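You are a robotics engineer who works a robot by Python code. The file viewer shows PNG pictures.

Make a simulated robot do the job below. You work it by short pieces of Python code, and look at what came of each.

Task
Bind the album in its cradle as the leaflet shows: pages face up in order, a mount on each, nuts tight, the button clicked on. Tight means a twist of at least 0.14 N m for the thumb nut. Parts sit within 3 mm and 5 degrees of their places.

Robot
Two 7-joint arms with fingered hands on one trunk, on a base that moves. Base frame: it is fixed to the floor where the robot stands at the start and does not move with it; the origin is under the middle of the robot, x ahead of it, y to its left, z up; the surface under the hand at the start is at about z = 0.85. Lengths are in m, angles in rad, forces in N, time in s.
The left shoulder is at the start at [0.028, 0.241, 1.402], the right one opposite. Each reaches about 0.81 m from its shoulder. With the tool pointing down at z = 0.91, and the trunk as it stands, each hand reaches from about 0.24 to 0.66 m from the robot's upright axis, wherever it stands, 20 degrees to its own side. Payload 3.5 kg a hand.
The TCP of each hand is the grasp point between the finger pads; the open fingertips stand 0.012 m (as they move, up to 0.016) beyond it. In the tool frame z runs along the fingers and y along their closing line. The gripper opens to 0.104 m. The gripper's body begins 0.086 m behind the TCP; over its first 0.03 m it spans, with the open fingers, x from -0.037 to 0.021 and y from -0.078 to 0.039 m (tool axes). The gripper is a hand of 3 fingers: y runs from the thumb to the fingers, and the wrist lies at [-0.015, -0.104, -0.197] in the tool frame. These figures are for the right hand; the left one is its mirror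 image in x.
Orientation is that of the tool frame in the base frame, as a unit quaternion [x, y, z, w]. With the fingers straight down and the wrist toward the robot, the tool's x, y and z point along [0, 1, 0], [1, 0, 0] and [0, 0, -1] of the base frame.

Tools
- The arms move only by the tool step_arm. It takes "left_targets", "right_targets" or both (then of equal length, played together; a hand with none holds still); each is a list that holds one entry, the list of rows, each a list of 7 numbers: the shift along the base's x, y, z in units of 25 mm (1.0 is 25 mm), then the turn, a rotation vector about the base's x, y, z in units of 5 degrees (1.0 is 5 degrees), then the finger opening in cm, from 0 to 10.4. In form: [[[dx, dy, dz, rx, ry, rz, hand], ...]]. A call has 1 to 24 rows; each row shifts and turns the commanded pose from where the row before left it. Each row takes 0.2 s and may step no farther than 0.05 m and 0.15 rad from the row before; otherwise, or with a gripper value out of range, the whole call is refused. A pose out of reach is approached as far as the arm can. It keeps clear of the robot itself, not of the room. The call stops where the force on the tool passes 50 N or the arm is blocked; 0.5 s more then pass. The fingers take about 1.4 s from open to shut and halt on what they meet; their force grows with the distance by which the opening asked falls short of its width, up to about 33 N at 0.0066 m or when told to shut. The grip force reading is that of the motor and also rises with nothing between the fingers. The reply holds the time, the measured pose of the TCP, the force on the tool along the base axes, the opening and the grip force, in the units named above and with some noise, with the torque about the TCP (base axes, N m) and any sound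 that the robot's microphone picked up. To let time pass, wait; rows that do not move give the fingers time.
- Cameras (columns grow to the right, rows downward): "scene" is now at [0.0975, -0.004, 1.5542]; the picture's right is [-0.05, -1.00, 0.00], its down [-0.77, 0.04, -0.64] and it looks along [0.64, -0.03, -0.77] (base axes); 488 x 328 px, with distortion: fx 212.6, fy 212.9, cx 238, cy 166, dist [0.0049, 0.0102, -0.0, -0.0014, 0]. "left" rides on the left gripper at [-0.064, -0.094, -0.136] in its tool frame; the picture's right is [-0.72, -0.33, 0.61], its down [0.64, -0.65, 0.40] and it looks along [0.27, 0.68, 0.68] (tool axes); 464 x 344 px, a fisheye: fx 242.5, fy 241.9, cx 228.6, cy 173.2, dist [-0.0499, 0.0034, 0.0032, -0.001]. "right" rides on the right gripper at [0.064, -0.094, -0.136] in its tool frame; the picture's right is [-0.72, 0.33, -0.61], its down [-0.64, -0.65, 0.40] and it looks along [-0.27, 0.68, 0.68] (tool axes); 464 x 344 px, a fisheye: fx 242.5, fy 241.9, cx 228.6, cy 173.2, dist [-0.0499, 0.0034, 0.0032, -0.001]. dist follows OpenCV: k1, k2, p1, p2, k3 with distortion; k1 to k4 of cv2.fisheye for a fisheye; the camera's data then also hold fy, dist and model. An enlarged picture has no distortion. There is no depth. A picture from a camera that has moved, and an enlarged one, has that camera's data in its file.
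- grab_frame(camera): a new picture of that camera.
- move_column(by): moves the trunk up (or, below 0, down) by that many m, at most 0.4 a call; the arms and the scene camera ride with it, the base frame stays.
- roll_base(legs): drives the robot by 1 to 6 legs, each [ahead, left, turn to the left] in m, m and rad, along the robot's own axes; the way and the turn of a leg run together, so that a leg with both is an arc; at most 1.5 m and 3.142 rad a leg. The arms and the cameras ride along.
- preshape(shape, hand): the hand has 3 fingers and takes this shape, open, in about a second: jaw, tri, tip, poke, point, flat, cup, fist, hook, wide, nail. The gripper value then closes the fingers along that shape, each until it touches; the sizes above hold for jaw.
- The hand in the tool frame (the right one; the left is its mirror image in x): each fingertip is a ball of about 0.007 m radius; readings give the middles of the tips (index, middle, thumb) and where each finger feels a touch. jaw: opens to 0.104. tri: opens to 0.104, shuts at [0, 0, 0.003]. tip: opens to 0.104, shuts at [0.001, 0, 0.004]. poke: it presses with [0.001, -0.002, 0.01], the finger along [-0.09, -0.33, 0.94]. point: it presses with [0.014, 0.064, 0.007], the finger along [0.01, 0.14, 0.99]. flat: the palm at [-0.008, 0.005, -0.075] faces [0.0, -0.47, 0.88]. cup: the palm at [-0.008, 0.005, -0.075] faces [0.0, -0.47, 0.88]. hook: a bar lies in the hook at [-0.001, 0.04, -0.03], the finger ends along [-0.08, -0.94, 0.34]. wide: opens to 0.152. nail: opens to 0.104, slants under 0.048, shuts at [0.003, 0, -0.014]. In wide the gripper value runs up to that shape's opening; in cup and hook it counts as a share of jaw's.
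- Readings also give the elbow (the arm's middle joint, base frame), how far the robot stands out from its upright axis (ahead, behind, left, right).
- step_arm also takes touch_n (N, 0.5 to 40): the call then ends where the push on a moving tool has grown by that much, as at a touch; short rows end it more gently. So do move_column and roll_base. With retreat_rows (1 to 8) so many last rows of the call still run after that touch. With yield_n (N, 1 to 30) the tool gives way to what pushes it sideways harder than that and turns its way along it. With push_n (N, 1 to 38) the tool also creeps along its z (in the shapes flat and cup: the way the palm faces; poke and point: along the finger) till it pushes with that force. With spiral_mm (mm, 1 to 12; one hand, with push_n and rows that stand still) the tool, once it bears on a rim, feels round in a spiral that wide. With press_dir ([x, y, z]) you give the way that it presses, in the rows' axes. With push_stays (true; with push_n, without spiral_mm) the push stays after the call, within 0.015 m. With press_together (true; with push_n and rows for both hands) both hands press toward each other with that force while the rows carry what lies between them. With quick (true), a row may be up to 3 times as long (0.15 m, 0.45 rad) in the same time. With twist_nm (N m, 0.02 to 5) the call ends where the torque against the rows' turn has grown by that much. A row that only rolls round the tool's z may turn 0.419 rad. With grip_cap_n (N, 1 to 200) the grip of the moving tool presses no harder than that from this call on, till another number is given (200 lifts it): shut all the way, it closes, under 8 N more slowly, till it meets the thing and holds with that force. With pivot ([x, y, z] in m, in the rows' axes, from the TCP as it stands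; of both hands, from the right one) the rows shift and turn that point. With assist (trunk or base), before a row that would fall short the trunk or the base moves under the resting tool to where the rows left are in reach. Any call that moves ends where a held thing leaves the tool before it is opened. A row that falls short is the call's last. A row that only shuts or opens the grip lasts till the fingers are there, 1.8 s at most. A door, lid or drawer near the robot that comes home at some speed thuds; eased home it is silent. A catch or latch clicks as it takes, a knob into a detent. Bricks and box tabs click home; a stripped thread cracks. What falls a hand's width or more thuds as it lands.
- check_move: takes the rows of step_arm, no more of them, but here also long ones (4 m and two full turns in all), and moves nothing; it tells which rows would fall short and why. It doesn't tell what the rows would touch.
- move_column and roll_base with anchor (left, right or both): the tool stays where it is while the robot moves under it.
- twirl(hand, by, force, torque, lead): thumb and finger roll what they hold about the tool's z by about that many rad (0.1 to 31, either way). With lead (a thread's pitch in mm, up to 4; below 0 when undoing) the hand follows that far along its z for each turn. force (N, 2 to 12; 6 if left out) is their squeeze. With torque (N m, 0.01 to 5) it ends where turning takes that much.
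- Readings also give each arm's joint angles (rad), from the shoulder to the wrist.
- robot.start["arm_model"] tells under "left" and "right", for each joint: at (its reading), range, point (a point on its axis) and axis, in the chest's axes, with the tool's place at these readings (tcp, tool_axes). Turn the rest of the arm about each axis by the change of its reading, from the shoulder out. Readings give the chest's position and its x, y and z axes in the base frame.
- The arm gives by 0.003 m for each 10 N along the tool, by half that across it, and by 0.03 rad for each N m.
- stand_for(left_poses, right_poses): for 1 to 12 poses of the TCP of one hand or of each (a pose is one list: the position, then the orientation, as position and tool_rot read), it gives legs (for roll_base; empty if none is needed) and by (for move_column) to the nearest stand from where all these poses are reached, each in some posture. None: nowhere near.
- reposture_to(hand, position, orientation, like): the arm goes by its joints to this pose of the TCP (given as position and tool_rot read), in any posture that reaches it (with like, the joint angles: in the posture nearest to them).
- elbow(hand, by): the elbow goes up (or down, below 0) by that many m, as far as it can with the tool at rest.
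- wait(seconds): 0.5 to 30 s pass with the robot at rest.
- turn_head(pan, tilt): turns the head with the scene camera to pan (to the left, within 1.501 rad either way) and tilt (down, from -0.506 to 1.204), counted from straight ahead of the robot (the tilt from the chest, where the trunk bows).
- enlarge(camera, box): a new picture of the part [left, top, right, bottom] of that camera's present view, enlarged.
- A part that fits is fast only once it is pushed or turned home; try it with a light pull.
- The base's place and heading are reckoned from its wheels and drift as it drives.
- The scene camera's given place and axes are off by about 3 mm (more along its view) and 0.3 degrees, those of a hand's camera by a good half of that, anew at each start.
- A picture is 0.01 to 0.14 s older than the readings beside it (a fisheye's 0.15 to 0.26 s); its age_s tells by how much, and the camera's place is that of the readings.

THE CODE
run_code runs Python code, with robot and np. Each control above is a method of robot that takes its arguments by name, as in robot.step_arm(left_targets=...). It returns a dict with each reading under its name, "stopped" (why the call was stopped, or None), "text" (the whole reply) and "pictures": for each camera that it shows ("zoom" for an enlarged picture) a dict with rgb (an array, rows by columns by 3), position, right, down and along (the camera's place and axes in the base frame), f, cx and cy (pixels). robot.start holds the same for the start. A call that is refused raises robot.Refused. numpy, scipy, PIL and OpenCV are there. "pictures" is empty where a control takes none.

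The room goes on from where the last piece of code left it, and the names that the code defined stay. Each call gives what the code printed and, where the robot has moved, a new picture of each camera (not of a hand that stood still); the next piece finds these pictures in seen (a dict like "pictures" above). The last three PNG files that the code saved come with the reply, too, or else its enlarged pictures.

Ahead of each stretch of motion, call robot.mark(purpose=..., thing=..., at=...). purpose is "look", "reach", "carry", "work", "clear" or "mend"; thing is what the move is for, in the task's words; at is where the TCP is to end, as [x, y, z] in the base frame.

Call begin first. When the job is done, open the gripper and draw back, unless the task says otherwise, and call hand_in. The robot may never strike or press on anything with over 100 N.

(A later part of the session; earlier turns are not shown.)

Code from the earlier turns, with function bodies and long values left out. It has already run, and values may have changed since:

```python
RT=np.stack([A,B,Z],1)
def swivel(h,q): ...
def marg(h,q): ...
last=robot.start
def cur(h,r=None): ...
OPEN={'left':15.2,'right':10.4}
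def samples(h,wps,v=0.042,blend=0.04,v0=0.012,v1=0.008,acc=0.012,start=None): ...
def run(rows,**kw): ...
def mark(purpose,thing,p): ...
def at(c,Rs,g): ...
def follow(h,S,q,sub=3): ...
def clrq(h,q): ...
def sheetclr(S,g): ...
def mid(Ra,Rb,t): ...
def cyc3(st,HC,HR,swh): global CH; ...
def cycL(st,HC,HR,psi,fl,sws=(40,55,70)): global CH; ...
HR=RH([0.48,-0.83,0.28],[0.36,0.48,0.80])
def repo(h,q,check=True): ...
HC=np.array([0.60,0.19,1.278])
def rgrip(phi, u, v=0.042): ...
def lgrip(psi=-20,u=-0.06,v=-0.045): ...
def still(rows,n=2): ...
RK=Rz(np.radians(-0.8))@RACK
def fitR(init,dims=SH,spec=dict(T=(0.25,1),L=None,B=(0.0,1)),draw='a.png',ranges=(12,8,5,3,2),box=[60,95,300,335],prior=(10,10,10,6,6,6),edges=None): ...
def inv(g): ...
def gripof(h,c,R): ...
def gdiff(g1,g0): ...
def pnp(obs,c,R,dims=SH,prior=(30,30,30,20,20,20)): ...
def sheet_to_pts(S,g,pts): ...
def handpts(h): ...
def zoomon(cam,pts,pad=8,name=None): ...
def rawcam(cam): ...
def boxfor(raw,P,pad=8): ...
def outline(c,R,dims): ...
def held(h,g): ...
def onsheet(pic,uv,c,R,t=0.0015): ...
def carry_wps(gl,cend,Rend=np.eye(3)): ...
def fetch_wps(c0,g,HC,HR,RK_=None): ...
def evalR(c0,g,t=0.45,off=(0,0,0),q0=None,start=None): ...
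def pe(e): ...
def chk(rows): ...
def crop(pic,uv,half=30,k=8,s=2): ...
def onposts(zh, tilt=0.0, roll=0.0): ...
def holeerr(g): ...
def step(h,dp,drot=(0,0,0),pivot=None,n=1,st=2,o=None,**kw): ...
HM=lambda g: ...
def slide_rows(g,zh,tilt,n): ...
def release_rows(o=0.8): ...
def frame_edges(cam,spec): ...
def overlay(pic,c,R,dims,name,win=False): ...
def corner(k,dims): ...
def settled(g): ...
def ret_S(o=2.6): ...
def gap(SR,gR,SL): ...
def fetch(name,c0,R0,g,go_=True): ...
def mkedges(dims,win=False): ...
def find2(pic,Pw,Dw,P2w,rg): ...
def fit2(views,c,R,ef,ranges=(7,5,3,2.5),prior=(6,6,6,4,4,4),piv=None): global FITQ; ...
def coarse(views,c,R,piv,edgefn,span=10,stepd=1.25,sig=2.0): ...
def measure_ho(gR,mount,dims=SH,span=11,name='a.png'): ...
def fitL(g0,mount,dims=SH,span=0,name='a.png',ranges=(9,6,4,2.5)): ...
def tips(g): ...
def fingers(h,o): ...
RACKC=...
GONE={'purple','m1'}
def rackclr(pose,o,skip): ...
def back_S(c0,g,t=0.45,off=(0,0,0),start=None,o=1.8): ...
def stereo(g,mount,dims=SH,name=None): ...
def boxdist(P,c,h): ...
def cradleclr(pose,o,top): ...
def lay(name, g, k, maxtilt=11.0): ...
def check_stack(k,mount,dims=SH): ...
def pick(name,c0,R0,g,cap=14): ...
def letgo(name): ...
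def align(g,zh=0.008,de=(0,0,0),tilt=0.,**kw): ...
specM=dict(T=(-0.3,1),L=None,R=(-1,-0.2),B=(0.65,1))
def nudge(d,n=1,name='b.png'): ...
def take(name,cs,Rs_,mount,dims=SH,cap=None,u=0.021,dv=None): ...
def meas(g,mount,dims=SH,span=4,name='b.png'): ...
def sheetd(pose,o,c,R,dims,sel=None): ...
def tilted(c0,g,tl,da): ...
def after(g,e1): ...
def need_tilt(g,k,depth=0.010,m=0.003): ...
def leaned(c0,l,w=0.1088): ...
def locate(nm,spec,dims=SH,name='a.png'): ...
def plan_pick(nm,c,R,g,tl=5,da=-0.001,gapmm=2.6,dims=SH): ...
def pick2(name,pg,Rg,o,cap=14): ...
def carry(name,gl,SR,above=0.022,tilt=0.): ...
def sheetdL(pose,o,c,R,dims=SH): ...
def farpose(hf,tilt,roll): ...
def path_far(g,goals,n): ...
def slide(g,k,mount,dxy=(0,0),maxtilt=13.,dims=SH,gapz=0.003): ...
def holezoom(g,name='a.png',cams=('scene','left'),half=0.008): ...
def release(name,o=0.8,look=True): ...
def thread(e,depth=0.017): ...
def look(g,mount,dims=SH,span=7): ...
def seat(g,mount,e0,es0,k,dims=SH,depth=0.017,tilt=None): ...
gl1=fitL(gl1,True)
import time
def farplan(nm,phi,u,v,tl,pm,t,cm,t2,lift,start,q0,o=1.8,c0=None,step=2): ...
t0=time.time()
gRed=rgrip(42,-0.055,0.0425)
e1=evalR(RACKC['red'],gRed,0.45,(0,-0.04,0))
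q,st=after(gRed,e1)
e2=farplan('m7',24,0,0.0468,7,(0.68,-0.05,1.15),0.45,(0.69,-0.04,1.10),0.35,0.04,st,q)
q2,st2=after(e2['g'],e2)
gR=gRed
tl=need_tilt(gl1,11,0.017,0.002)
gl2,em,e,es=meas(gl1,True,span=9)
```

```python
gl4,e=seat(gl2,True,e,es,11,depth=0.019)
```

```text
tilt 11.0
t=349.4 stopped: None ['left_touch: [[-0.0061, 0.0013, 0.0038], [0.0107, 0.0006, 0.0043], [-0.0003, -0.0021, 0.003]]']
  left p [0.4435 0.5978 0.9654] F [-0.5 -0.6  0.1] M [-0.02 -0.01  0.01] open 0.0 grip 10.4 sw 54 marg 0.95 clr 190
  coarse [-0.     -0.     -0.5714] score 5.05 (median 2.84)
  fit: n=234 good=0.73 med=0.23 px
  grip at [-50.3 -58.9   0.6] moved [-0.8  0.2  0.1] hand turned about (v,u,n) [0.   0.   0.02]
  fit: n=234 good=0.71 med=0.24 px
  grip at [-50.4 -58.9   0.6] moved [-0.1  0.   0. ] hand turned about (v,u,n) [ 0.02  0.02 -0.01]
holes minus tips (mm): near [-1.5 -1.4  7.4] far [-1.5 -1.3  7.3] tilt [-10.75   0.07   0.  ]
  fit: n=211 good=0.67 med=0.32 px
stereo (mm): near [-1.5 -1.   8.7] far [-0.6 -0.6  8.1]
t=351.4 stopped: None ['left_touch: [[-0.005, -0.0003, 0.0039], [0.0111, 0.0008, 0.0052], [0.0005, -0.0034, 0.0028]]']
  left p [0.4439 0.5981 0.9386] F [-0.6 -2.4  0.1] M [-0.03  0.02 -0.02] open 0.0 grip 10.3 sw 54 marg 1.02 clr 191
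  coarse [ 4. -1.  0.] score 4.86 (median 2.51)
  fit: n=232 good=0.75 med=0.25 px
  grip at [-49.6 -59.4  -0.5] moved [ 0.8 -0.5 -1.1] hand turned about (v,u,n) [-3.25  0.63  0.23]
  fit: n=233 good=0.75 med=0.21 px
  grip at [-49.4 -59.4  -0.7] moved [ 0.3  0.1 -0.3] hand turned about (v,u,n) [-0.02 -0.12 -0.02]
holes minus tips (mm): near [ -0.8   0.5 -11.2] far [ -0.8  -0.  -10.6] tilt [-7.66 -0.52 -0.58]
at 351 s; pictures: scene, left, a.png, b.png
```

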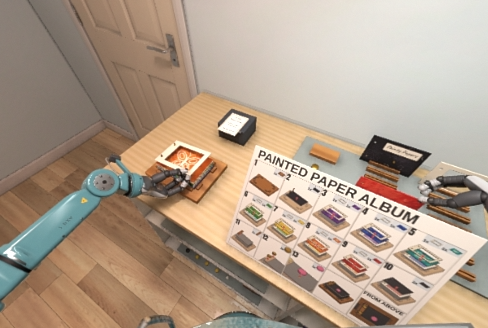

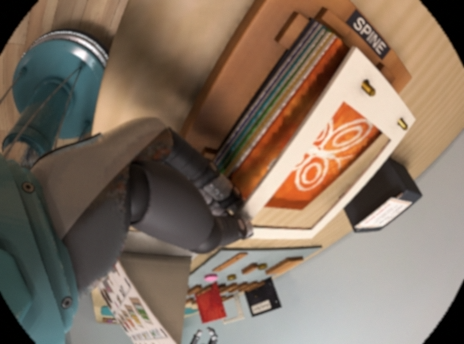

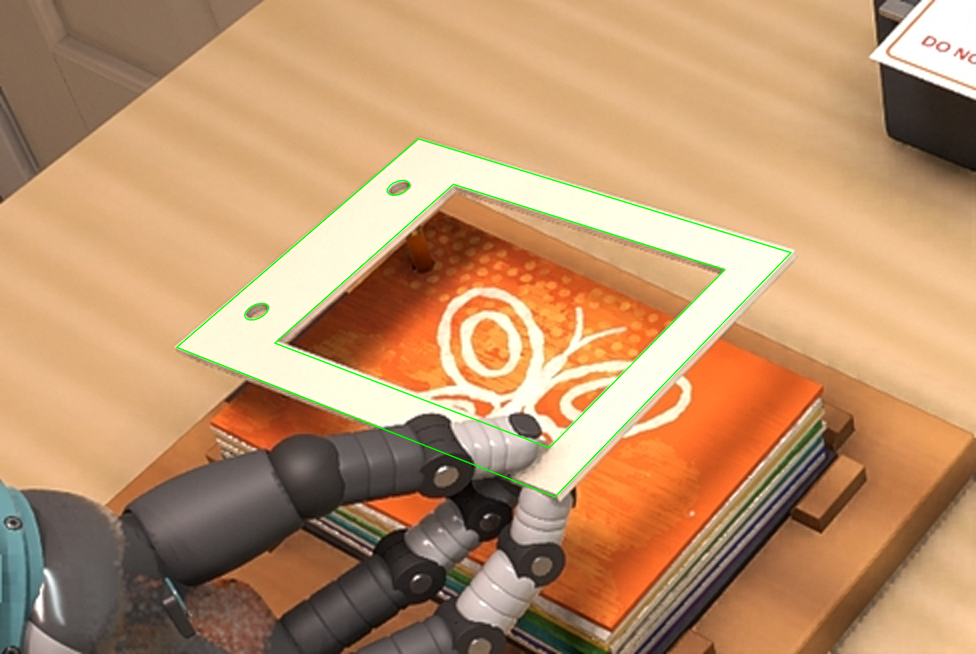

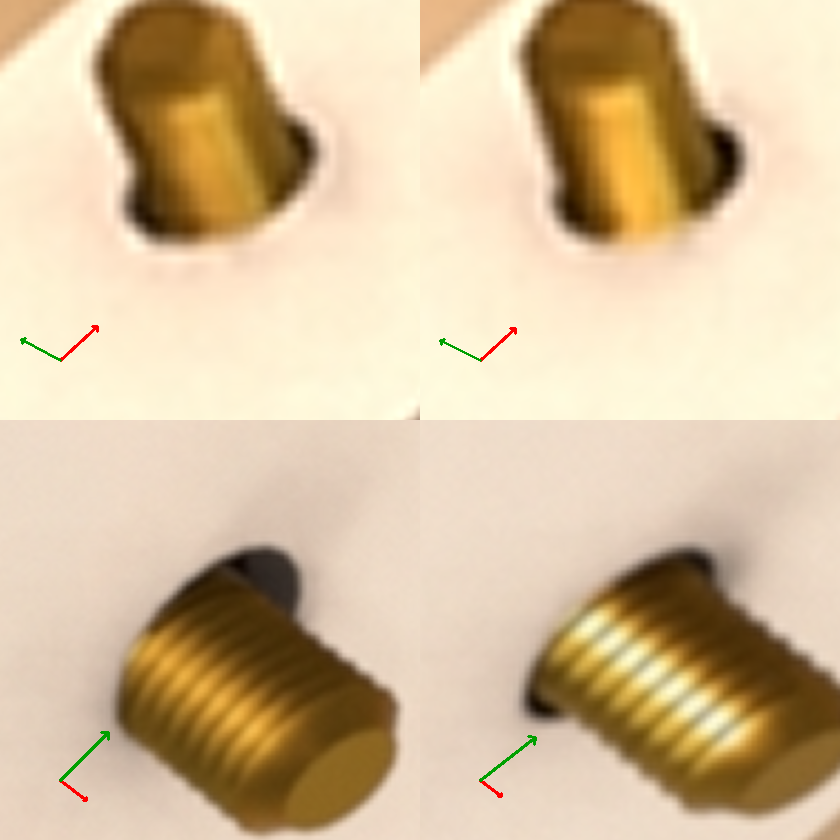

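```python
def wig(moves):
    o=OPEN['left']; return run({'left':still([[*map(float,RT@np.array(m[:3])*1e-3/0.025),0,0,float(m[3]/5),o] for m in moves],2)},touch_n=4)
wig([(0,-2.0,2.5,1.0),(0,0,-2.5,0)]); gl5,e=look(gl4,True)
```

```text
t=352.4 stopped: None ['left_touch: [[-0.0044, 0.0002, 0.0035], [0.0107, 0.0007, 0.0042], [0.0004, -0.0028, 0.0035]]']
  left p [0.4445 0.5974 0.9393] F [ 0.9 -0.4  0.7] M [0.   0.02 0.  ] open 0.0 grip 10.2 sw 54 marg 1.03 clr 189
  coarse [-1.  0. -1.] score 4.89 (median 2.55)
  fit: n=232 good=0.72 med=0.22 px
  grip at [-48.8 -59.   -0.7] moved [0.5 0.4 0.1] hand turned about (v,u,n) [1.16 0.08 0.39]
  fit: n=231 good=0.73 med=0.23 px
  grip at [-48.8 -59.   -0.6] moved [ 0. -0.  0.] hand turned about (v,u,n) [-0.02 -0.02 -0.02]
holes minus tips (mm): near [ -2.5  -0.7 -12.9] far [ -2.5  -0.3 -12.2] tilt [-8.77 -0.7   0.23]
at 352 s; pictures: scene, b.png
```

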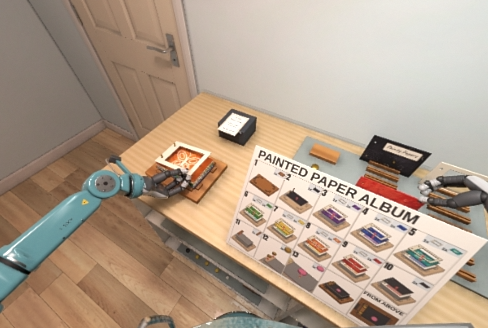

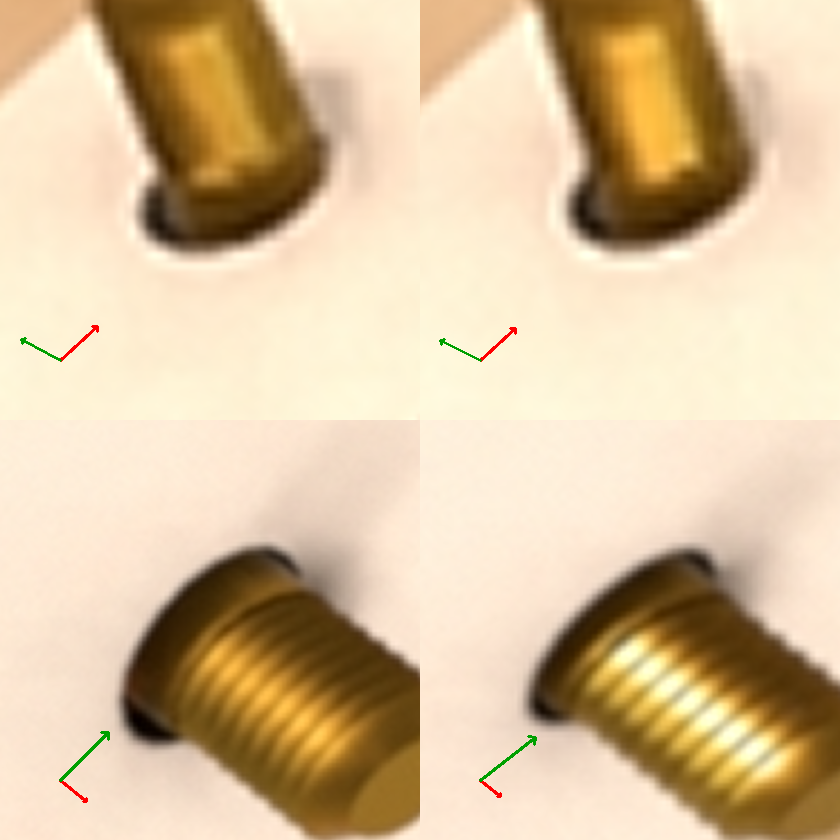

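```python
gl6,hh=slide(gl5,11,True,(0.5,-0.1),maxtilt=13.5,gapz=0.002)
if hh<9: release('mount'); check_stack(11,True); c,R=locate('red',dict(T=(-0.4,1),L=None,R=(-1,0.1),B=(0.75,1)),name='b.png')
```

```text
slide: holes to 0.9128 (stack 0.9090) tilt 13.5
t=353.4 stopped: None ['left_touch: [[-0.0046, 0.0002, 0.0048], [0.0112, 0.0006, 0.0036], [0.0001, -0.0025, 0.0029]]']
  left p [0.445  0.5996 0.9427] F [0.2 0.4 0.6] M [0.   0.02 0.01] open 0.0 grip 10.2 sw 53 marg 1.01 clr 191
  coarse [1.2857 1.2857 0.    ] score 4.92 (median 2.55)
  fit: n=234 good=0.71 med=0.22 px
  grip at [-49.5 -58.5   0.2] moved [-0.7  0.5  0.8] hand turned about (v,u,n) [-1.1  -0.05 -0.53]
  fit: n=235 good=0.72 med=0.22 px
  grip at [-49.7 -58.5   0.3] moved [-0.2 -0.   0.2] hand turned about (v,u,n) [0.03 0.11 0.02]
holes minus tips (mm): near [ -0.9  -0.8 -18.7] far [ -0.9  -0.5 -18.6] tilt [-12.51  -0.13   0.13]
  holes over the stack (mm) [4.6 4.7]
t=354.6 stopped: None []
  left p [0.4451 0.5996 0.9428] F [-0.4  0.  -0.3] M [-0.01  0.03  0.02] open 0.0046 grip 0.0 sw 53 marg 1.01 clr 192
t=355.8 stopped: None []
  left p [0.417  0.566  0.9429] F [-0.9  0.2  0.3] M [-0.01 -0.   -0.01] open 0.0063 grip 0.1 sw 56 marg 0.89 clr 157
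  fit: n=212 good=0.78 med=0.13 px
  on the stack: off [ 0.5 -0.2 -0.1] [-0.46 -0.47  0.42]
[np.float64(0.92), np.float64(0.51), np.float64(0.94), np.float64(0.51), np.float64(0.9)]
red [0.6757 0.0545 0.9147] moved [ 4.3 -1.2 -0.8] [-0.28  4.42 -0.19]
at 356 s; pictures: scene, left, a.png, c.png, b.png
```

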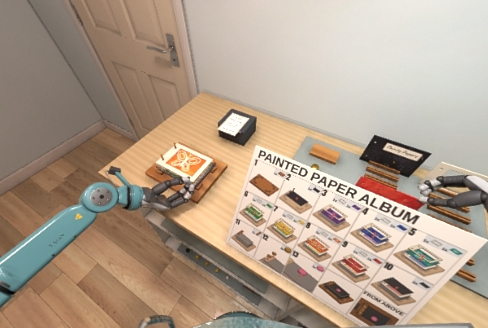

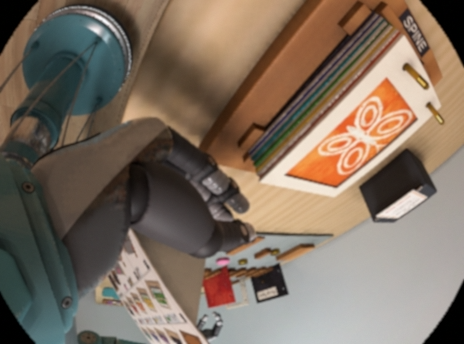

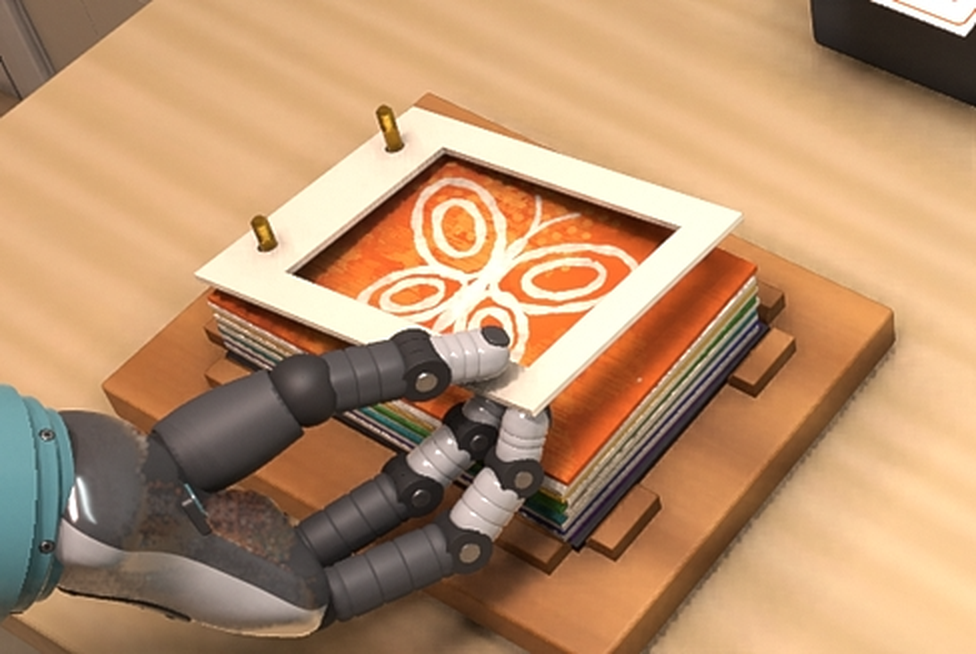

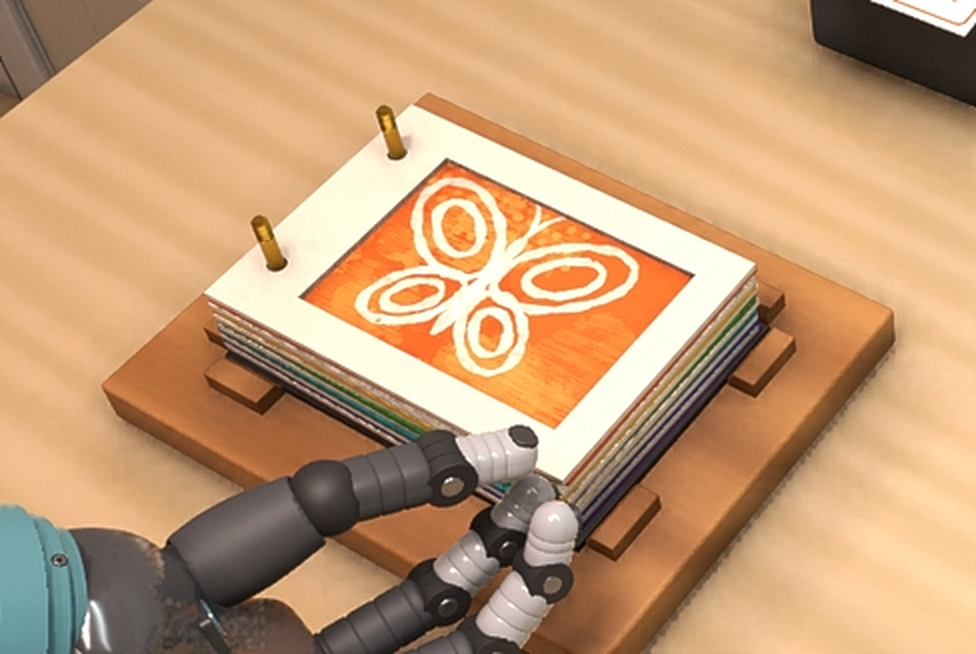

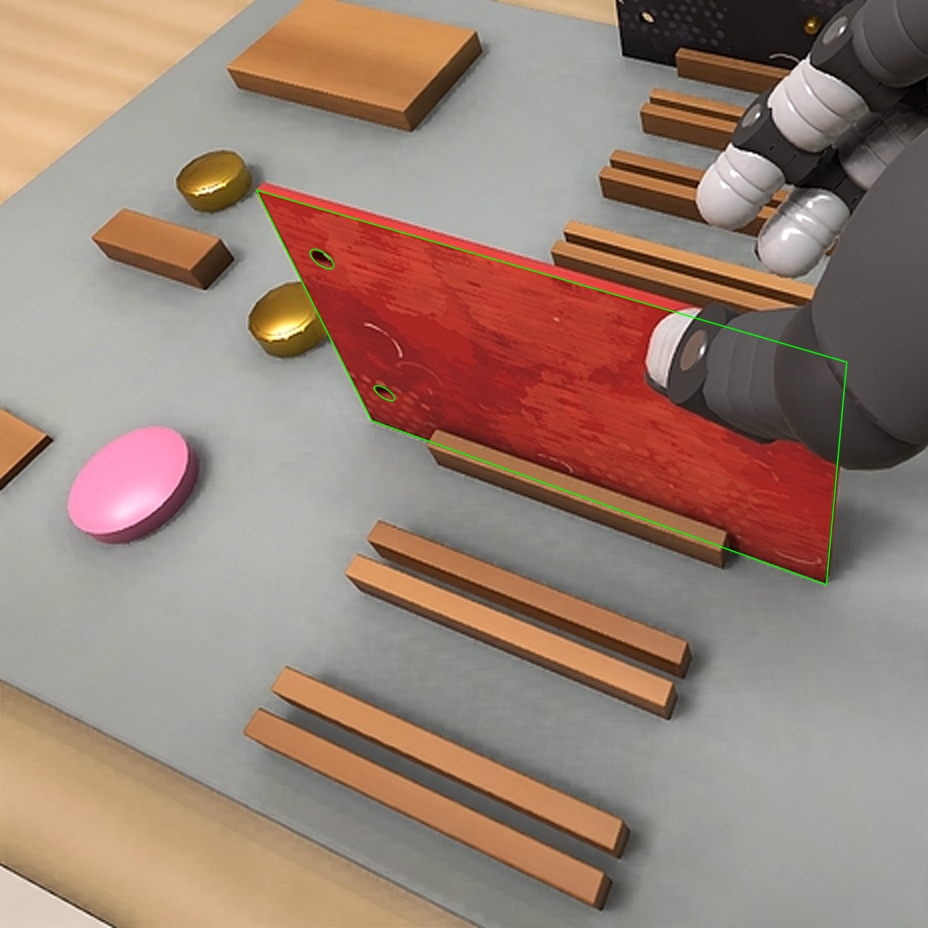

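```python
c0,pg,Rg,o=plan_pick('red',c,R,gR,0,0.003,gapmm=3.5)
ok=pick2('red page',pg,Rg,o); print(ok)
if ok:
    GONE.add('red'); ok=fetch('red page',c0,RK,gR); print(ok)
    if ok: cs,Rs_=measure_ho(gR,False)
```

```text
open 2.0 far/thumb [ 3.8 13.5] [('m7', np.float64(141.5)), ('cover', np.float64(148.4))]
right rows 5 sw [53, 53, 53, 53, 53] 53 marg 0.65 clr 61 end [-0.43  0.66  0.61  1.78  1.29 -0.81  0.35] err 0.0001
t=357.3 stopped: None []
  right p [ 0.675  -0.0039  0.9616] F [-0.   0.1  0.4] M [-0.01 -0.02  0.02] open 0.02 grip 0.1 sw 53 marg 0.72 clr 64
  off target mm [ 0.9 -0.5  1.3]
t=358.9 stopped: None ['right_touch: [[0.0058, 0.0029, 0.0041], [-0.0098, 0.0025, 0.0039], [-0.0003, -0.0004, 0.003]]']
  right p [ 0.6749 -0.0041  0.9615] F [ 0.1  0.  -0.5] M [ 0.03 -0.02 -0.02] open 0.0003 grip 14.3 sw 53 marg 0.72 clr 64
True
right rows 17 sw [53, 53, 52, 48, 44, 42, 41, 39, 38] 38 marg 0.22 clr 63 end [-0.32  0.6   0.78  2.29  1.67 -0.92  1.66] err 0.0000
left rows 17 sw [56, 58, 55, 53, 50, 50, 50, 51, 52] 52 marg 0.46 clr 54 end [ 1.03  0.14 -1.08  1.82 -2.28  0.8  -0.95] err 0.0000
  sheet-leaflet 0.086 sheet-left 0.043
['every row is in reach']
t=363.0 stopped: None ['right_touch: [[0.0061, 0.0028, 0.0041], [-0.0103, 0.0022, 0.0029], [-0.0001, -0.0011, 0.0032]]']
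  left p [0.5397 0.2482 1.2169] F [-1.   0.1 -0.1] M [ 0.    0.   -0.01] open 0.0229 grip 0.0 sw 52 marg 0.54 clr 60
  right p [0.6014 0.125  1.243 ] F [ 0.2 -0.3 -0.1] M [-0.02 -0.01 -0.01] open 0.0003 grip 14.4 sw 39 marg 0.22 clr 73
True
  coarse [-7.25 -2.25 -1.  ] score 3.85 (median 1.53)
  fit: n=160 good=0.99 med=0.06 px
  at hand-over [-6.8  0.4 -6.4] [-4.25  0.1   3.73]
  grip at [ 47.7 -62.5   0.8] moved [ 2.2 -4.9  0.8] hand turned about (v,u,n) [ 0.52 -2.11 -4.89]
at 363 s; pictures: scene, right, left, a.png
```

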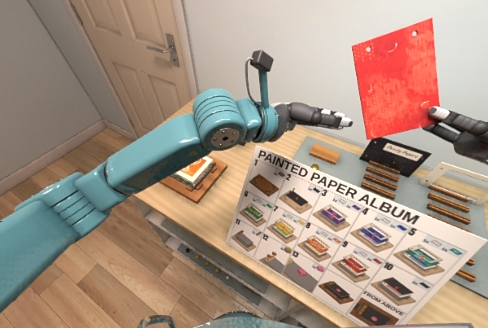

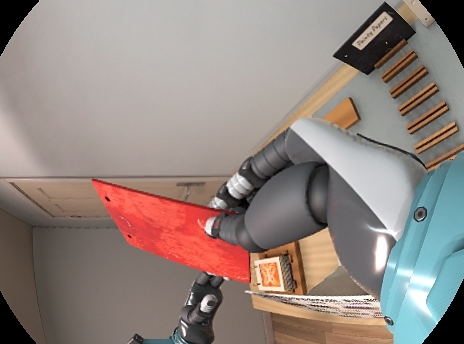

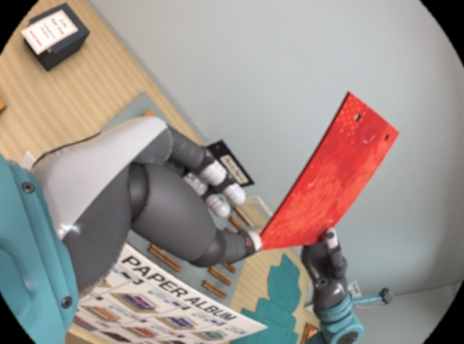

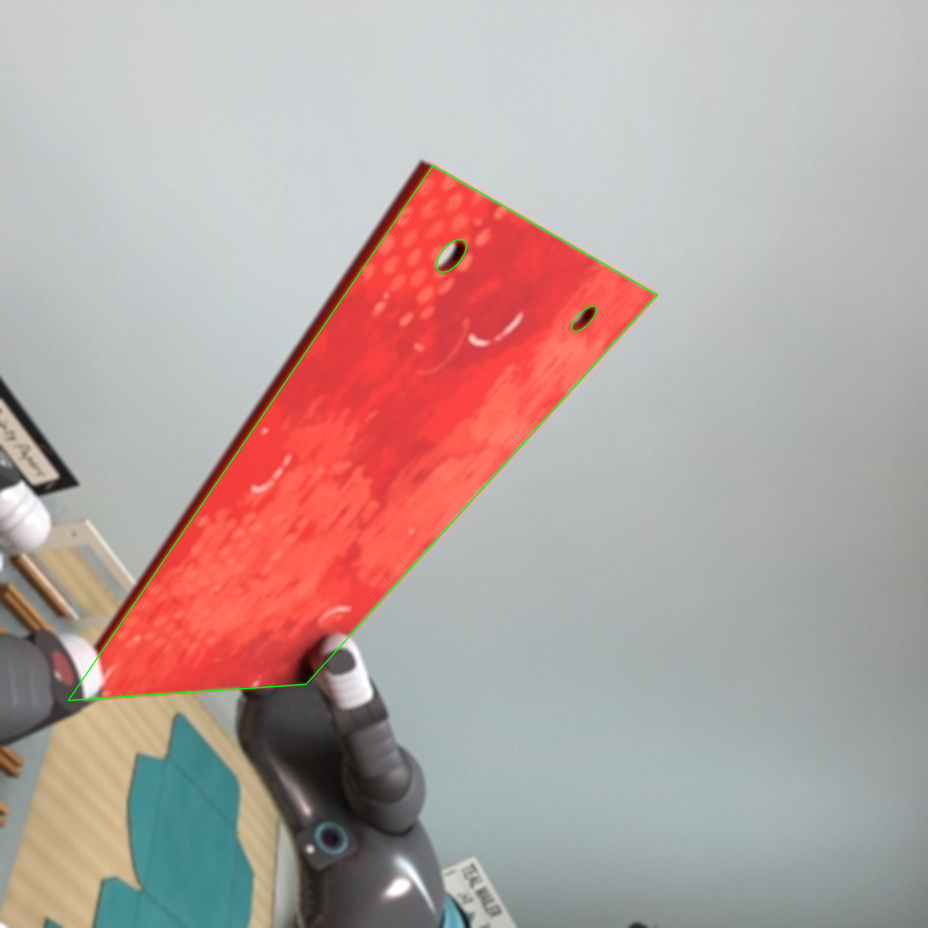

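```python
gl=take('red page',cs,Rs_,False,u=0.0165,dv=0.0125); letgo('red page'); gl1=fitL(gl,False,span=9,name=None); gl1=fitL(gl1,False); tips(gl1)
PM7=dict(phi=24,u=0,v=0.0468,tl=6,pm=(0.68,-0.05,1.15),t=0.45,cm=(0.69,-0.04,1.10),t2=0.35,lift=0.04)
e2=farplan('m7',**PM7,start=cur('right'),q0=np.array(last['right_joint angles']),step=1); print(pe(e2)); print(need_tilt(gl1,12,0.015,0.0015))
```

```text
left rows 6 sw [51, 50, 49, 48, 48, 48] 48 marg 0.39 clr 52 end [ 0.98 -0.02 -1.1   1.71 -2.4   0.79 -0.86] err 0.0000
t=364.6 stopped: None ['right_touch: [[0.005, 0.0023, 0.0043], [-0.0109, 0.003, 0.0029], [0.0009, -0.0009, 0.0031]]']
  left p [0.5552 0.2013 1.2116] F [-0.1 -1.   0.2] M [-0.05 -0.02  0.01] open 0.0196 grip 0.0 sw 48 marg 0.39 clr 55
  off target mm (v,u,n) [-1.3  0.6 -0.9]
t=366.2 stopped: None ['left_touch: [[-0.0054, 0.0002, 0.0052], [0.0111, -0.0003, 0.0028], [-0.0003, -0.0034, 0.0019]]', 'right_touch: [[0.005, 0.002, 0.0043], [-0.0106, 0.0023, 0.0027], [-0.0004, -0.0011, 0.0029]]']
  left p [0.5554 0.2012 1.2117] F [ 0.7 -1.1  0.1] M [ 0.01 -0.01  0.05] open 0.0001 grip 14.0 sw 48 marg 0.39 clr 55
t=368.8 stopped: None ['left_touch: [[-0.0055, -0.0002, 0.0039], [0.0108, 0.0002, 0.0032], [0.0001, -0.0027, 0.0028]]']
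  right p [0.6028 0.0973 1.2387] F [0.1 0.5 0.1] M [ 0.03 -0.01  0.02] open 0.0191 grip 0.0 sw 38 marg 0.27 clr 76
  coarse [-3.8571 -3.8571 -2.5714] score 4.98 (median 1.63)
  fit: n=160 good=0.99 med=0.08 px
  grip at [-46.8 -60.9  -0.1] moved [-1.1  1.2 -0.1] hand turned about (v,u,n) [3.51 3.85 1.78]
  fit: n=160 good=0.99 med=0.06 px
  grip at [-46.7 -60.8  -0. ] moved [0.  0.1 0. ] hand turned about (v,u,n) [-0.04 -0.03 -0.04]
  tips in sheet axes (mm) [[-41.1, -57.7, -5.3], [-47.8, -72.4, -5.6], [-45.2, -61.5, 8.2]]
marg 0.30 clr 79 sheet 79 sw pick 48 ho 60 j2max 1.22 elbow>0.57 rows (17, 17)
11.0
at 369 s; pictures: scene, right, left, a.png
```

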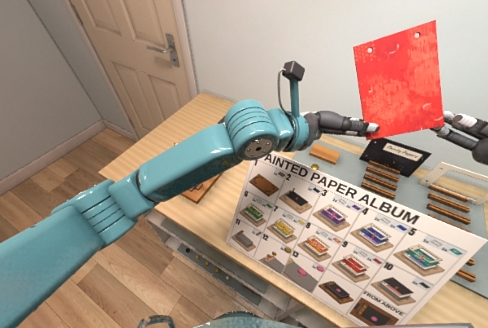

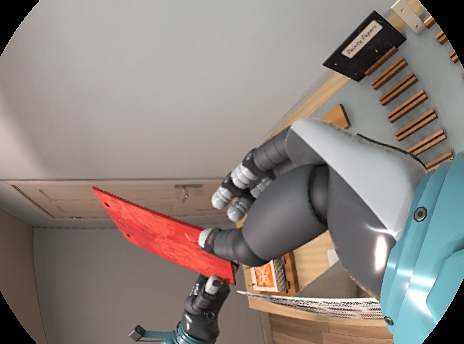

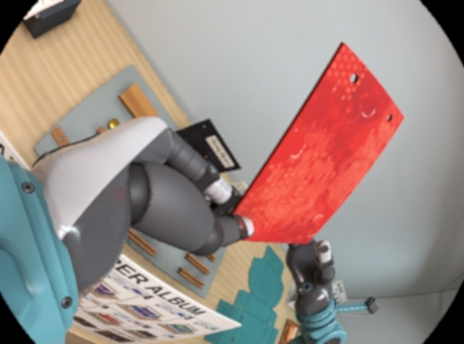

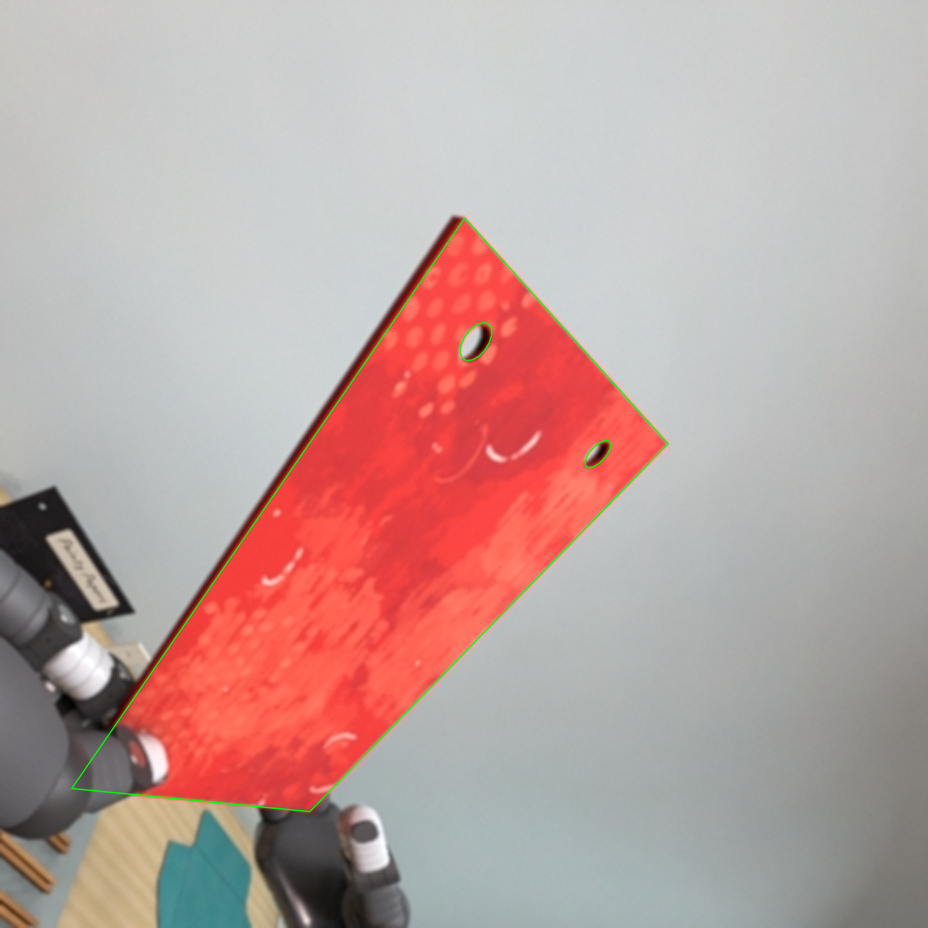

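```python
gR=e2['g']
carry('red page',gl1,e2['S1'],0.026,9.5)
gl2,em,e,es=meas(gl1,False,span=9)
```

```text
left rows 17 sw [47, 45, 44, 43, 44, 45, 47, 49, 49] 49 marg 0.41 clr 49 end [ 0.44  0.62 -0.54  1.66 -1.91  0.92 -0.52] err 0.0001
right rows 17 sw [38, 40, 41, 43, 46, 51, 57, 54, 52] 52 marg 0.30 clr 79 end [ 0.42  1.08  0.1   0.75  1.48 -0.87 -0.23] err 0.0000
['every row is in reach']
t=372.9 stopped: None ['left_touch: [[-0.0083, 0.0005, 0.0036], [0.0102, 0.0013, 0.0032], [-0.0007, -0.0031, 0.0033]]']
  left p [0.4477 0.5973 0.9801] F [0.1 0.  0.1] M [0.01 0.   0.01] open 0.0001 grip 14.1 sw 54 marg 0.84 clr 188
  right p [ 0.8618 -0.1368  1.0041] F [-0.4 -0.8  0.2] M [ 0.02 -0.    0.  ] open 0.0182 grip 0.0 sw 52 marg 0.71 clr 104
  coarse [ 5.1429 -2.5714  1.2857] score 4.18 (median 2.14)
  fit: n=160 good=0.91 med=0.14 px
  grip at [-46.8 -60.7   0.2] moved [-0.   0.1  0.3] hand turned about (v,u,n) [-4.57  2.71 -1.71]
  fit: n=160 good=0.91 med=0.15 px
  grip at [-46.8 -60.8   0.4] moved [-0.1 -0.   0.1] hand turned about (v,u,n) [-0.01  0.01 -0.  ]
holes minus tips (mm): near [-5.3  2.3 35.9] far [-5.4  4.8 38.6] tilt [-4.76 -2.56  2.07]
  fit: n=160 good=0.88 med=0.18 px
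stereo (mm): near [-6.1  2.4 37.3] far [-5.6  5.3 39.8]
at 373 s; pictures: scene, right, left, b.png
```

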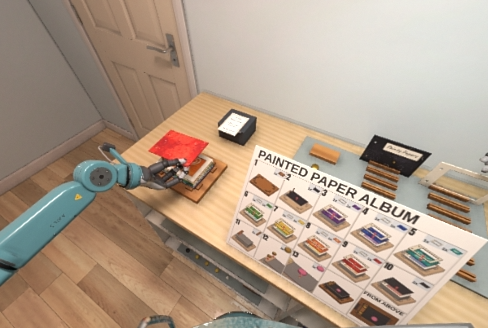

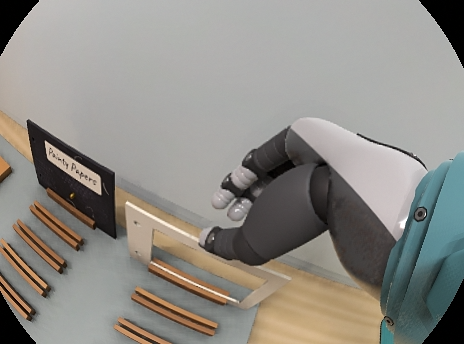

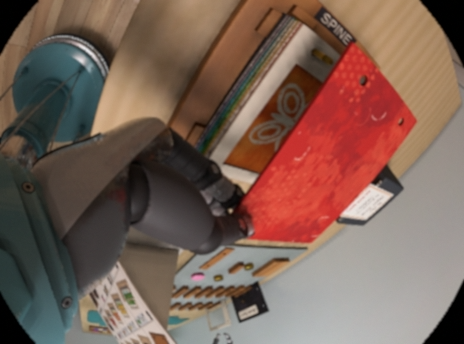

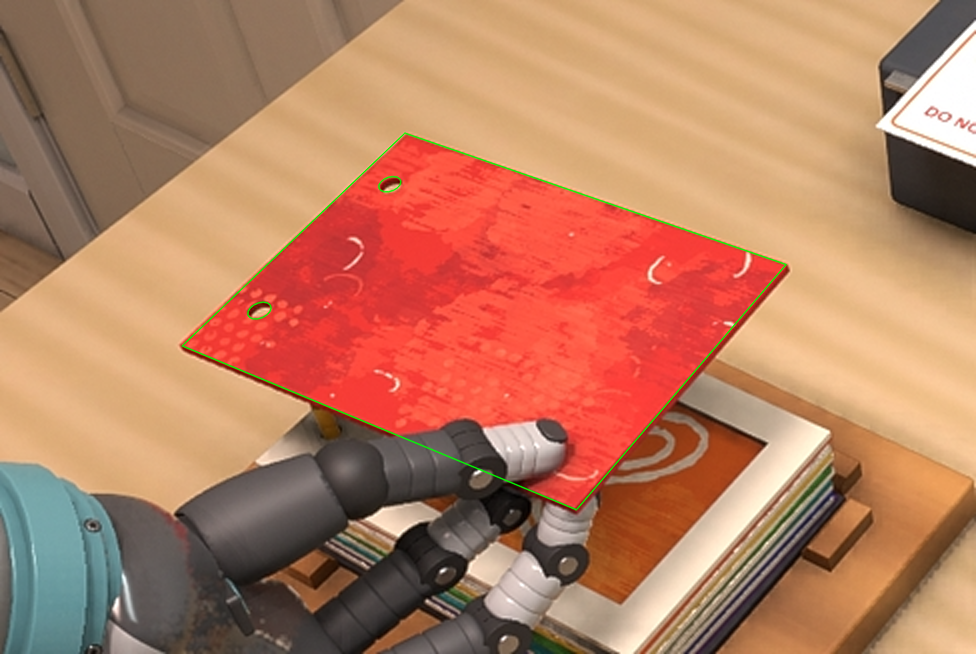

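```python
BIAS=np.array([-1.1,-0.4,0]); gl4,e=seat(gl2,False,e,es,12,depth=0.016)
```

```text
tilt 11.0
t=374.6 stopped: None ['left_touch: [[-0.0075, 0.0003, 0.0038], [0.0108, 0.0015, 0.0028], [-0.0016, -0.0022, 0.0026]]']
  left p [0.4478 0.5958 0.9658] F [-0.5  0.1  0.2] M [-0.    0.01  0.  ] open 0.0001 grip 14.0 sw 53 marg 0.97 clr 190
  coarse [-0.     -0.5714  1.7143] score 4.13 (median 2.43)
  fit: n=160 good=0.86 med=0.22 px
  grip at [-45.1 -61.7  -1.4] moved [ 1.7 -0.9 -1.7] hand turned about (v,u,n) [ 1.04  0.58 -0.73]
  fit: n=159 good=0.89 med=0.16 px
  grip at [-44.7 -61.6  -1.8] moved [ 0.4  0.1 -0.4] hand turned about (v,u,n) [-0.01 -0.16 -0.  ]
holes minus tips (mm): near [-4.3 -0.9  6.3] far [-4.3 -0.   6.7] tilt [-12.29  -0.38   0.62]
  fit: n=156 good=0.88 med=0.21 px
stereo (mm): near [-3.4 -0.5  6.9] far [-2.6  0.6  7. ]
look first
at 375 s; pictures: scene, left, a.png
```

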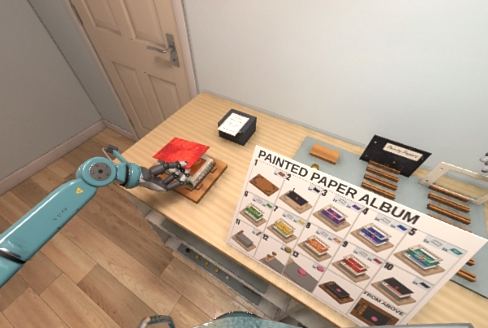

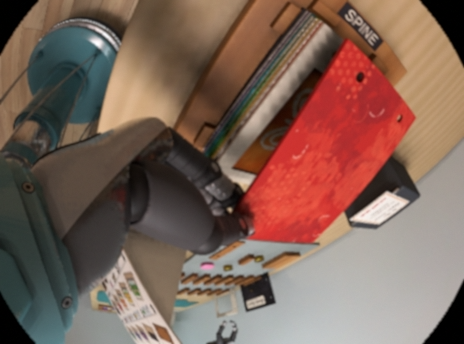

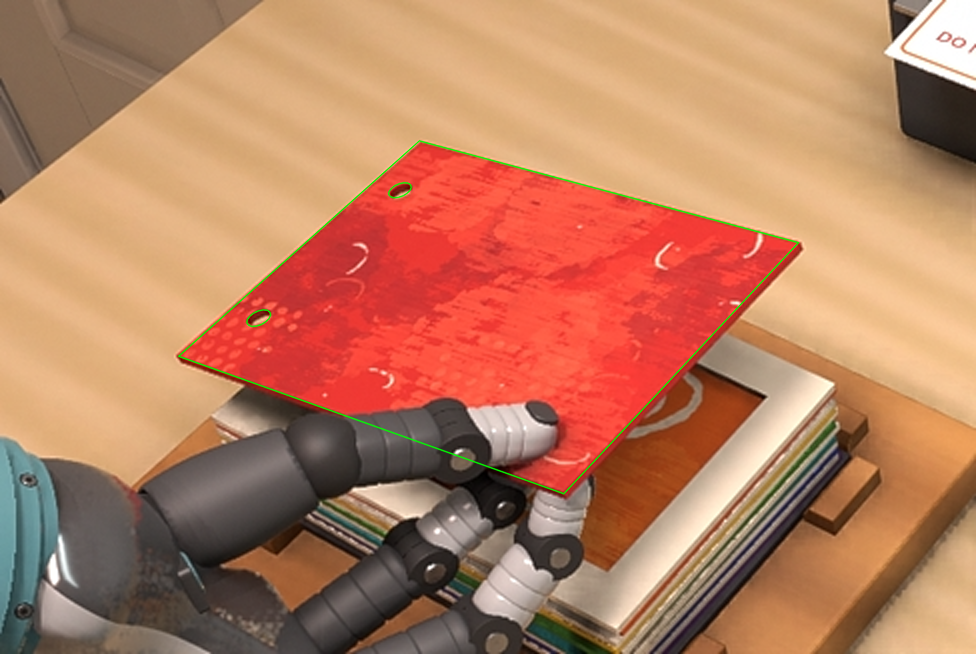

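```python
gl3,em,e,es=meas(gl4,False,name=None)
thread(em-BIAS,0.0165); gl4,e=look(gl3,False)
```

```text
coarse [-0. -0. -0.] score 4.61 (median 2.68)
  fit: n=159 good=0.89 med=0.17 px
  grip at [-44.7 -61.5  -1.8] moved [ 0.   0.  -0.1] hand turned about (v,u,n) [-0.05 -0.07 -0.04]
  fit: n=159 good=0.89 med=0.16 px
  grip at [-44.6 -61.5  -1.8] moved [0.1 0.  0. ] hand turned about (v,u,n) [-0.01 -0.02 -0.01]
holes minus tips (mm): near [-4.4 -0.8  6.5] far [-4.5  0.   6.8] tilt [-12.23  -0.29   0.66]
  fit: n=156 good=0.88 med=0.22 px
stereo (mm): near [-3.4 -0.5  6.9] far [-2.6  0.6  7. ]
t=376.6 stopped: None ['left_touch: [[-0.009, 0.0002, 0.004], [0.0113, 0.0013, 0.0025], [-0.0018, -0.0019, 0.0035]]']
  left p [0.4485 0.5966 0.9426] F [0.3 0.  0.3] M [-0.02  0.04 -0.04] open 0.0001 grip 13.8 sw 53 marg 1.01 clr 189
  coarse [0. 1. 0.] score 4.43 (median 2.55)
  fit: n=157 good=0.86 med=0.21 px
  grip at [-46.3 -60.7  -0.4] moved [-1.6  0.8  1.4] hand turned about (v,u,n) [-0.49 -0.34 -0.27]
  fit: n=157 good=0.89 med=0.18 px
  grip at [-46.6 -60.9  -0.1] moved [-0.3 -0.1  0.3] hand turned about (v,u,n) [0.04 0.19 0.03]
holes minus tips (mm): near [ -1.3  -0.9 -16.9] far [ -1.3  -0.3 -16.9] tilt [-11.63  -0.06   0.44]
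at 377 s; pictures: scene, left, b.png
```

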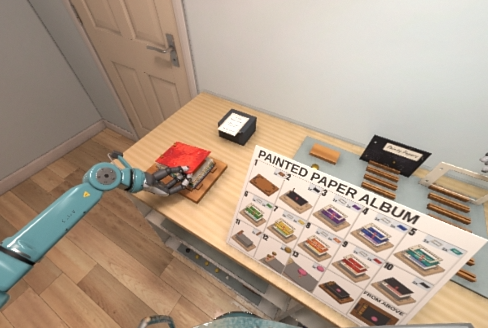

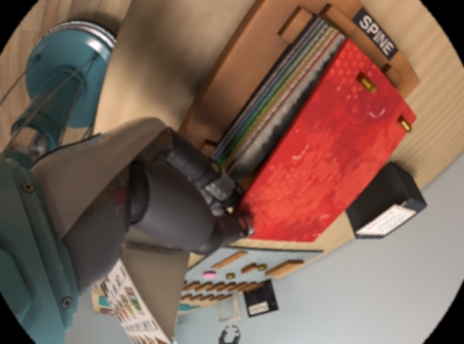

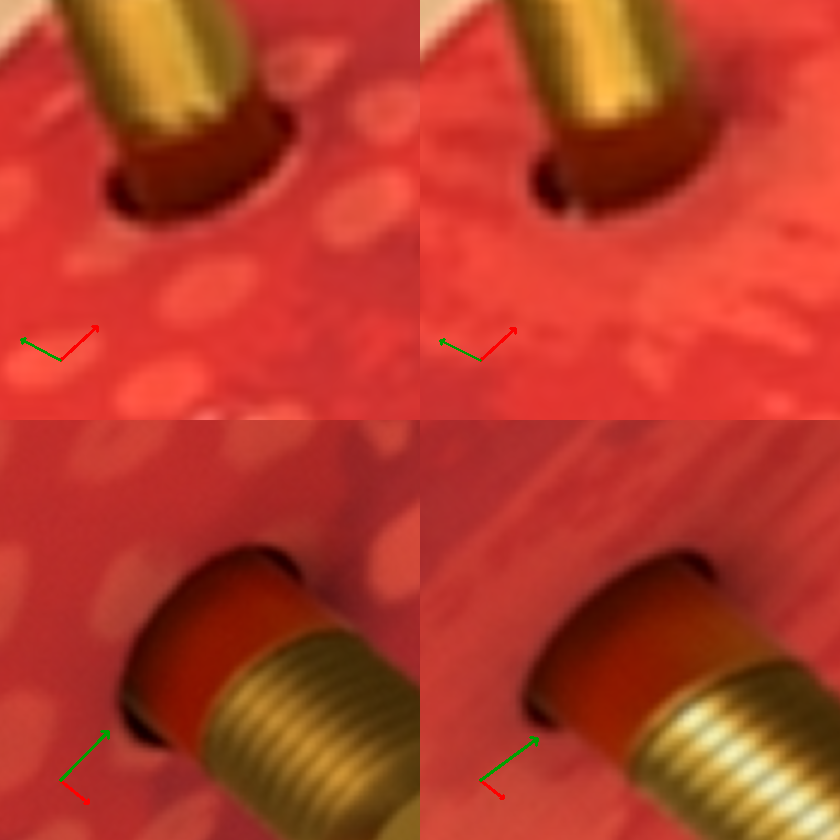

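```python
def release(name,o=0.8,d=(-0.62,-0.78,0)):
    pl,Rl=cur('left'); d=np.array(d); mark('clear',name,pl+d*0.044); dd=RT@d/0.025
    return run({'left':still([[*map(float,dd*s),0,0,0,o] for s in (0.0003,0.016,0.018,0.010)],2)})
release('red page'); check_stack(12,False); c,R=locate('m7',specM,name='b.png')
```

```text
t=379.1 stopped: None []
  left p [0.4223 0.5614 0.9437] F [-0.1  1.1 -0.3] M [-0.   -0.02  0.04] open 0.0075 grip 0.1 sw 55 marg 0.85 clr 155
  fit: n=157 good=0.98 med=0.16 px
  on the stack: off [-0.4 -2.2  0.9] [ 0.5  -1.06  1.15]
[np.float64(0.78), np.float64(0.54), np.float64(0.69), np.float64(0.34), np.float64(0.21)]
m7 [ 0.8585 -0.1375  0.915 ] moved [-3.3 -1.9  1.5] [-0.12 -0.   -0.49]
at 379 s; pictures: scene, left, c.png, b.png
```

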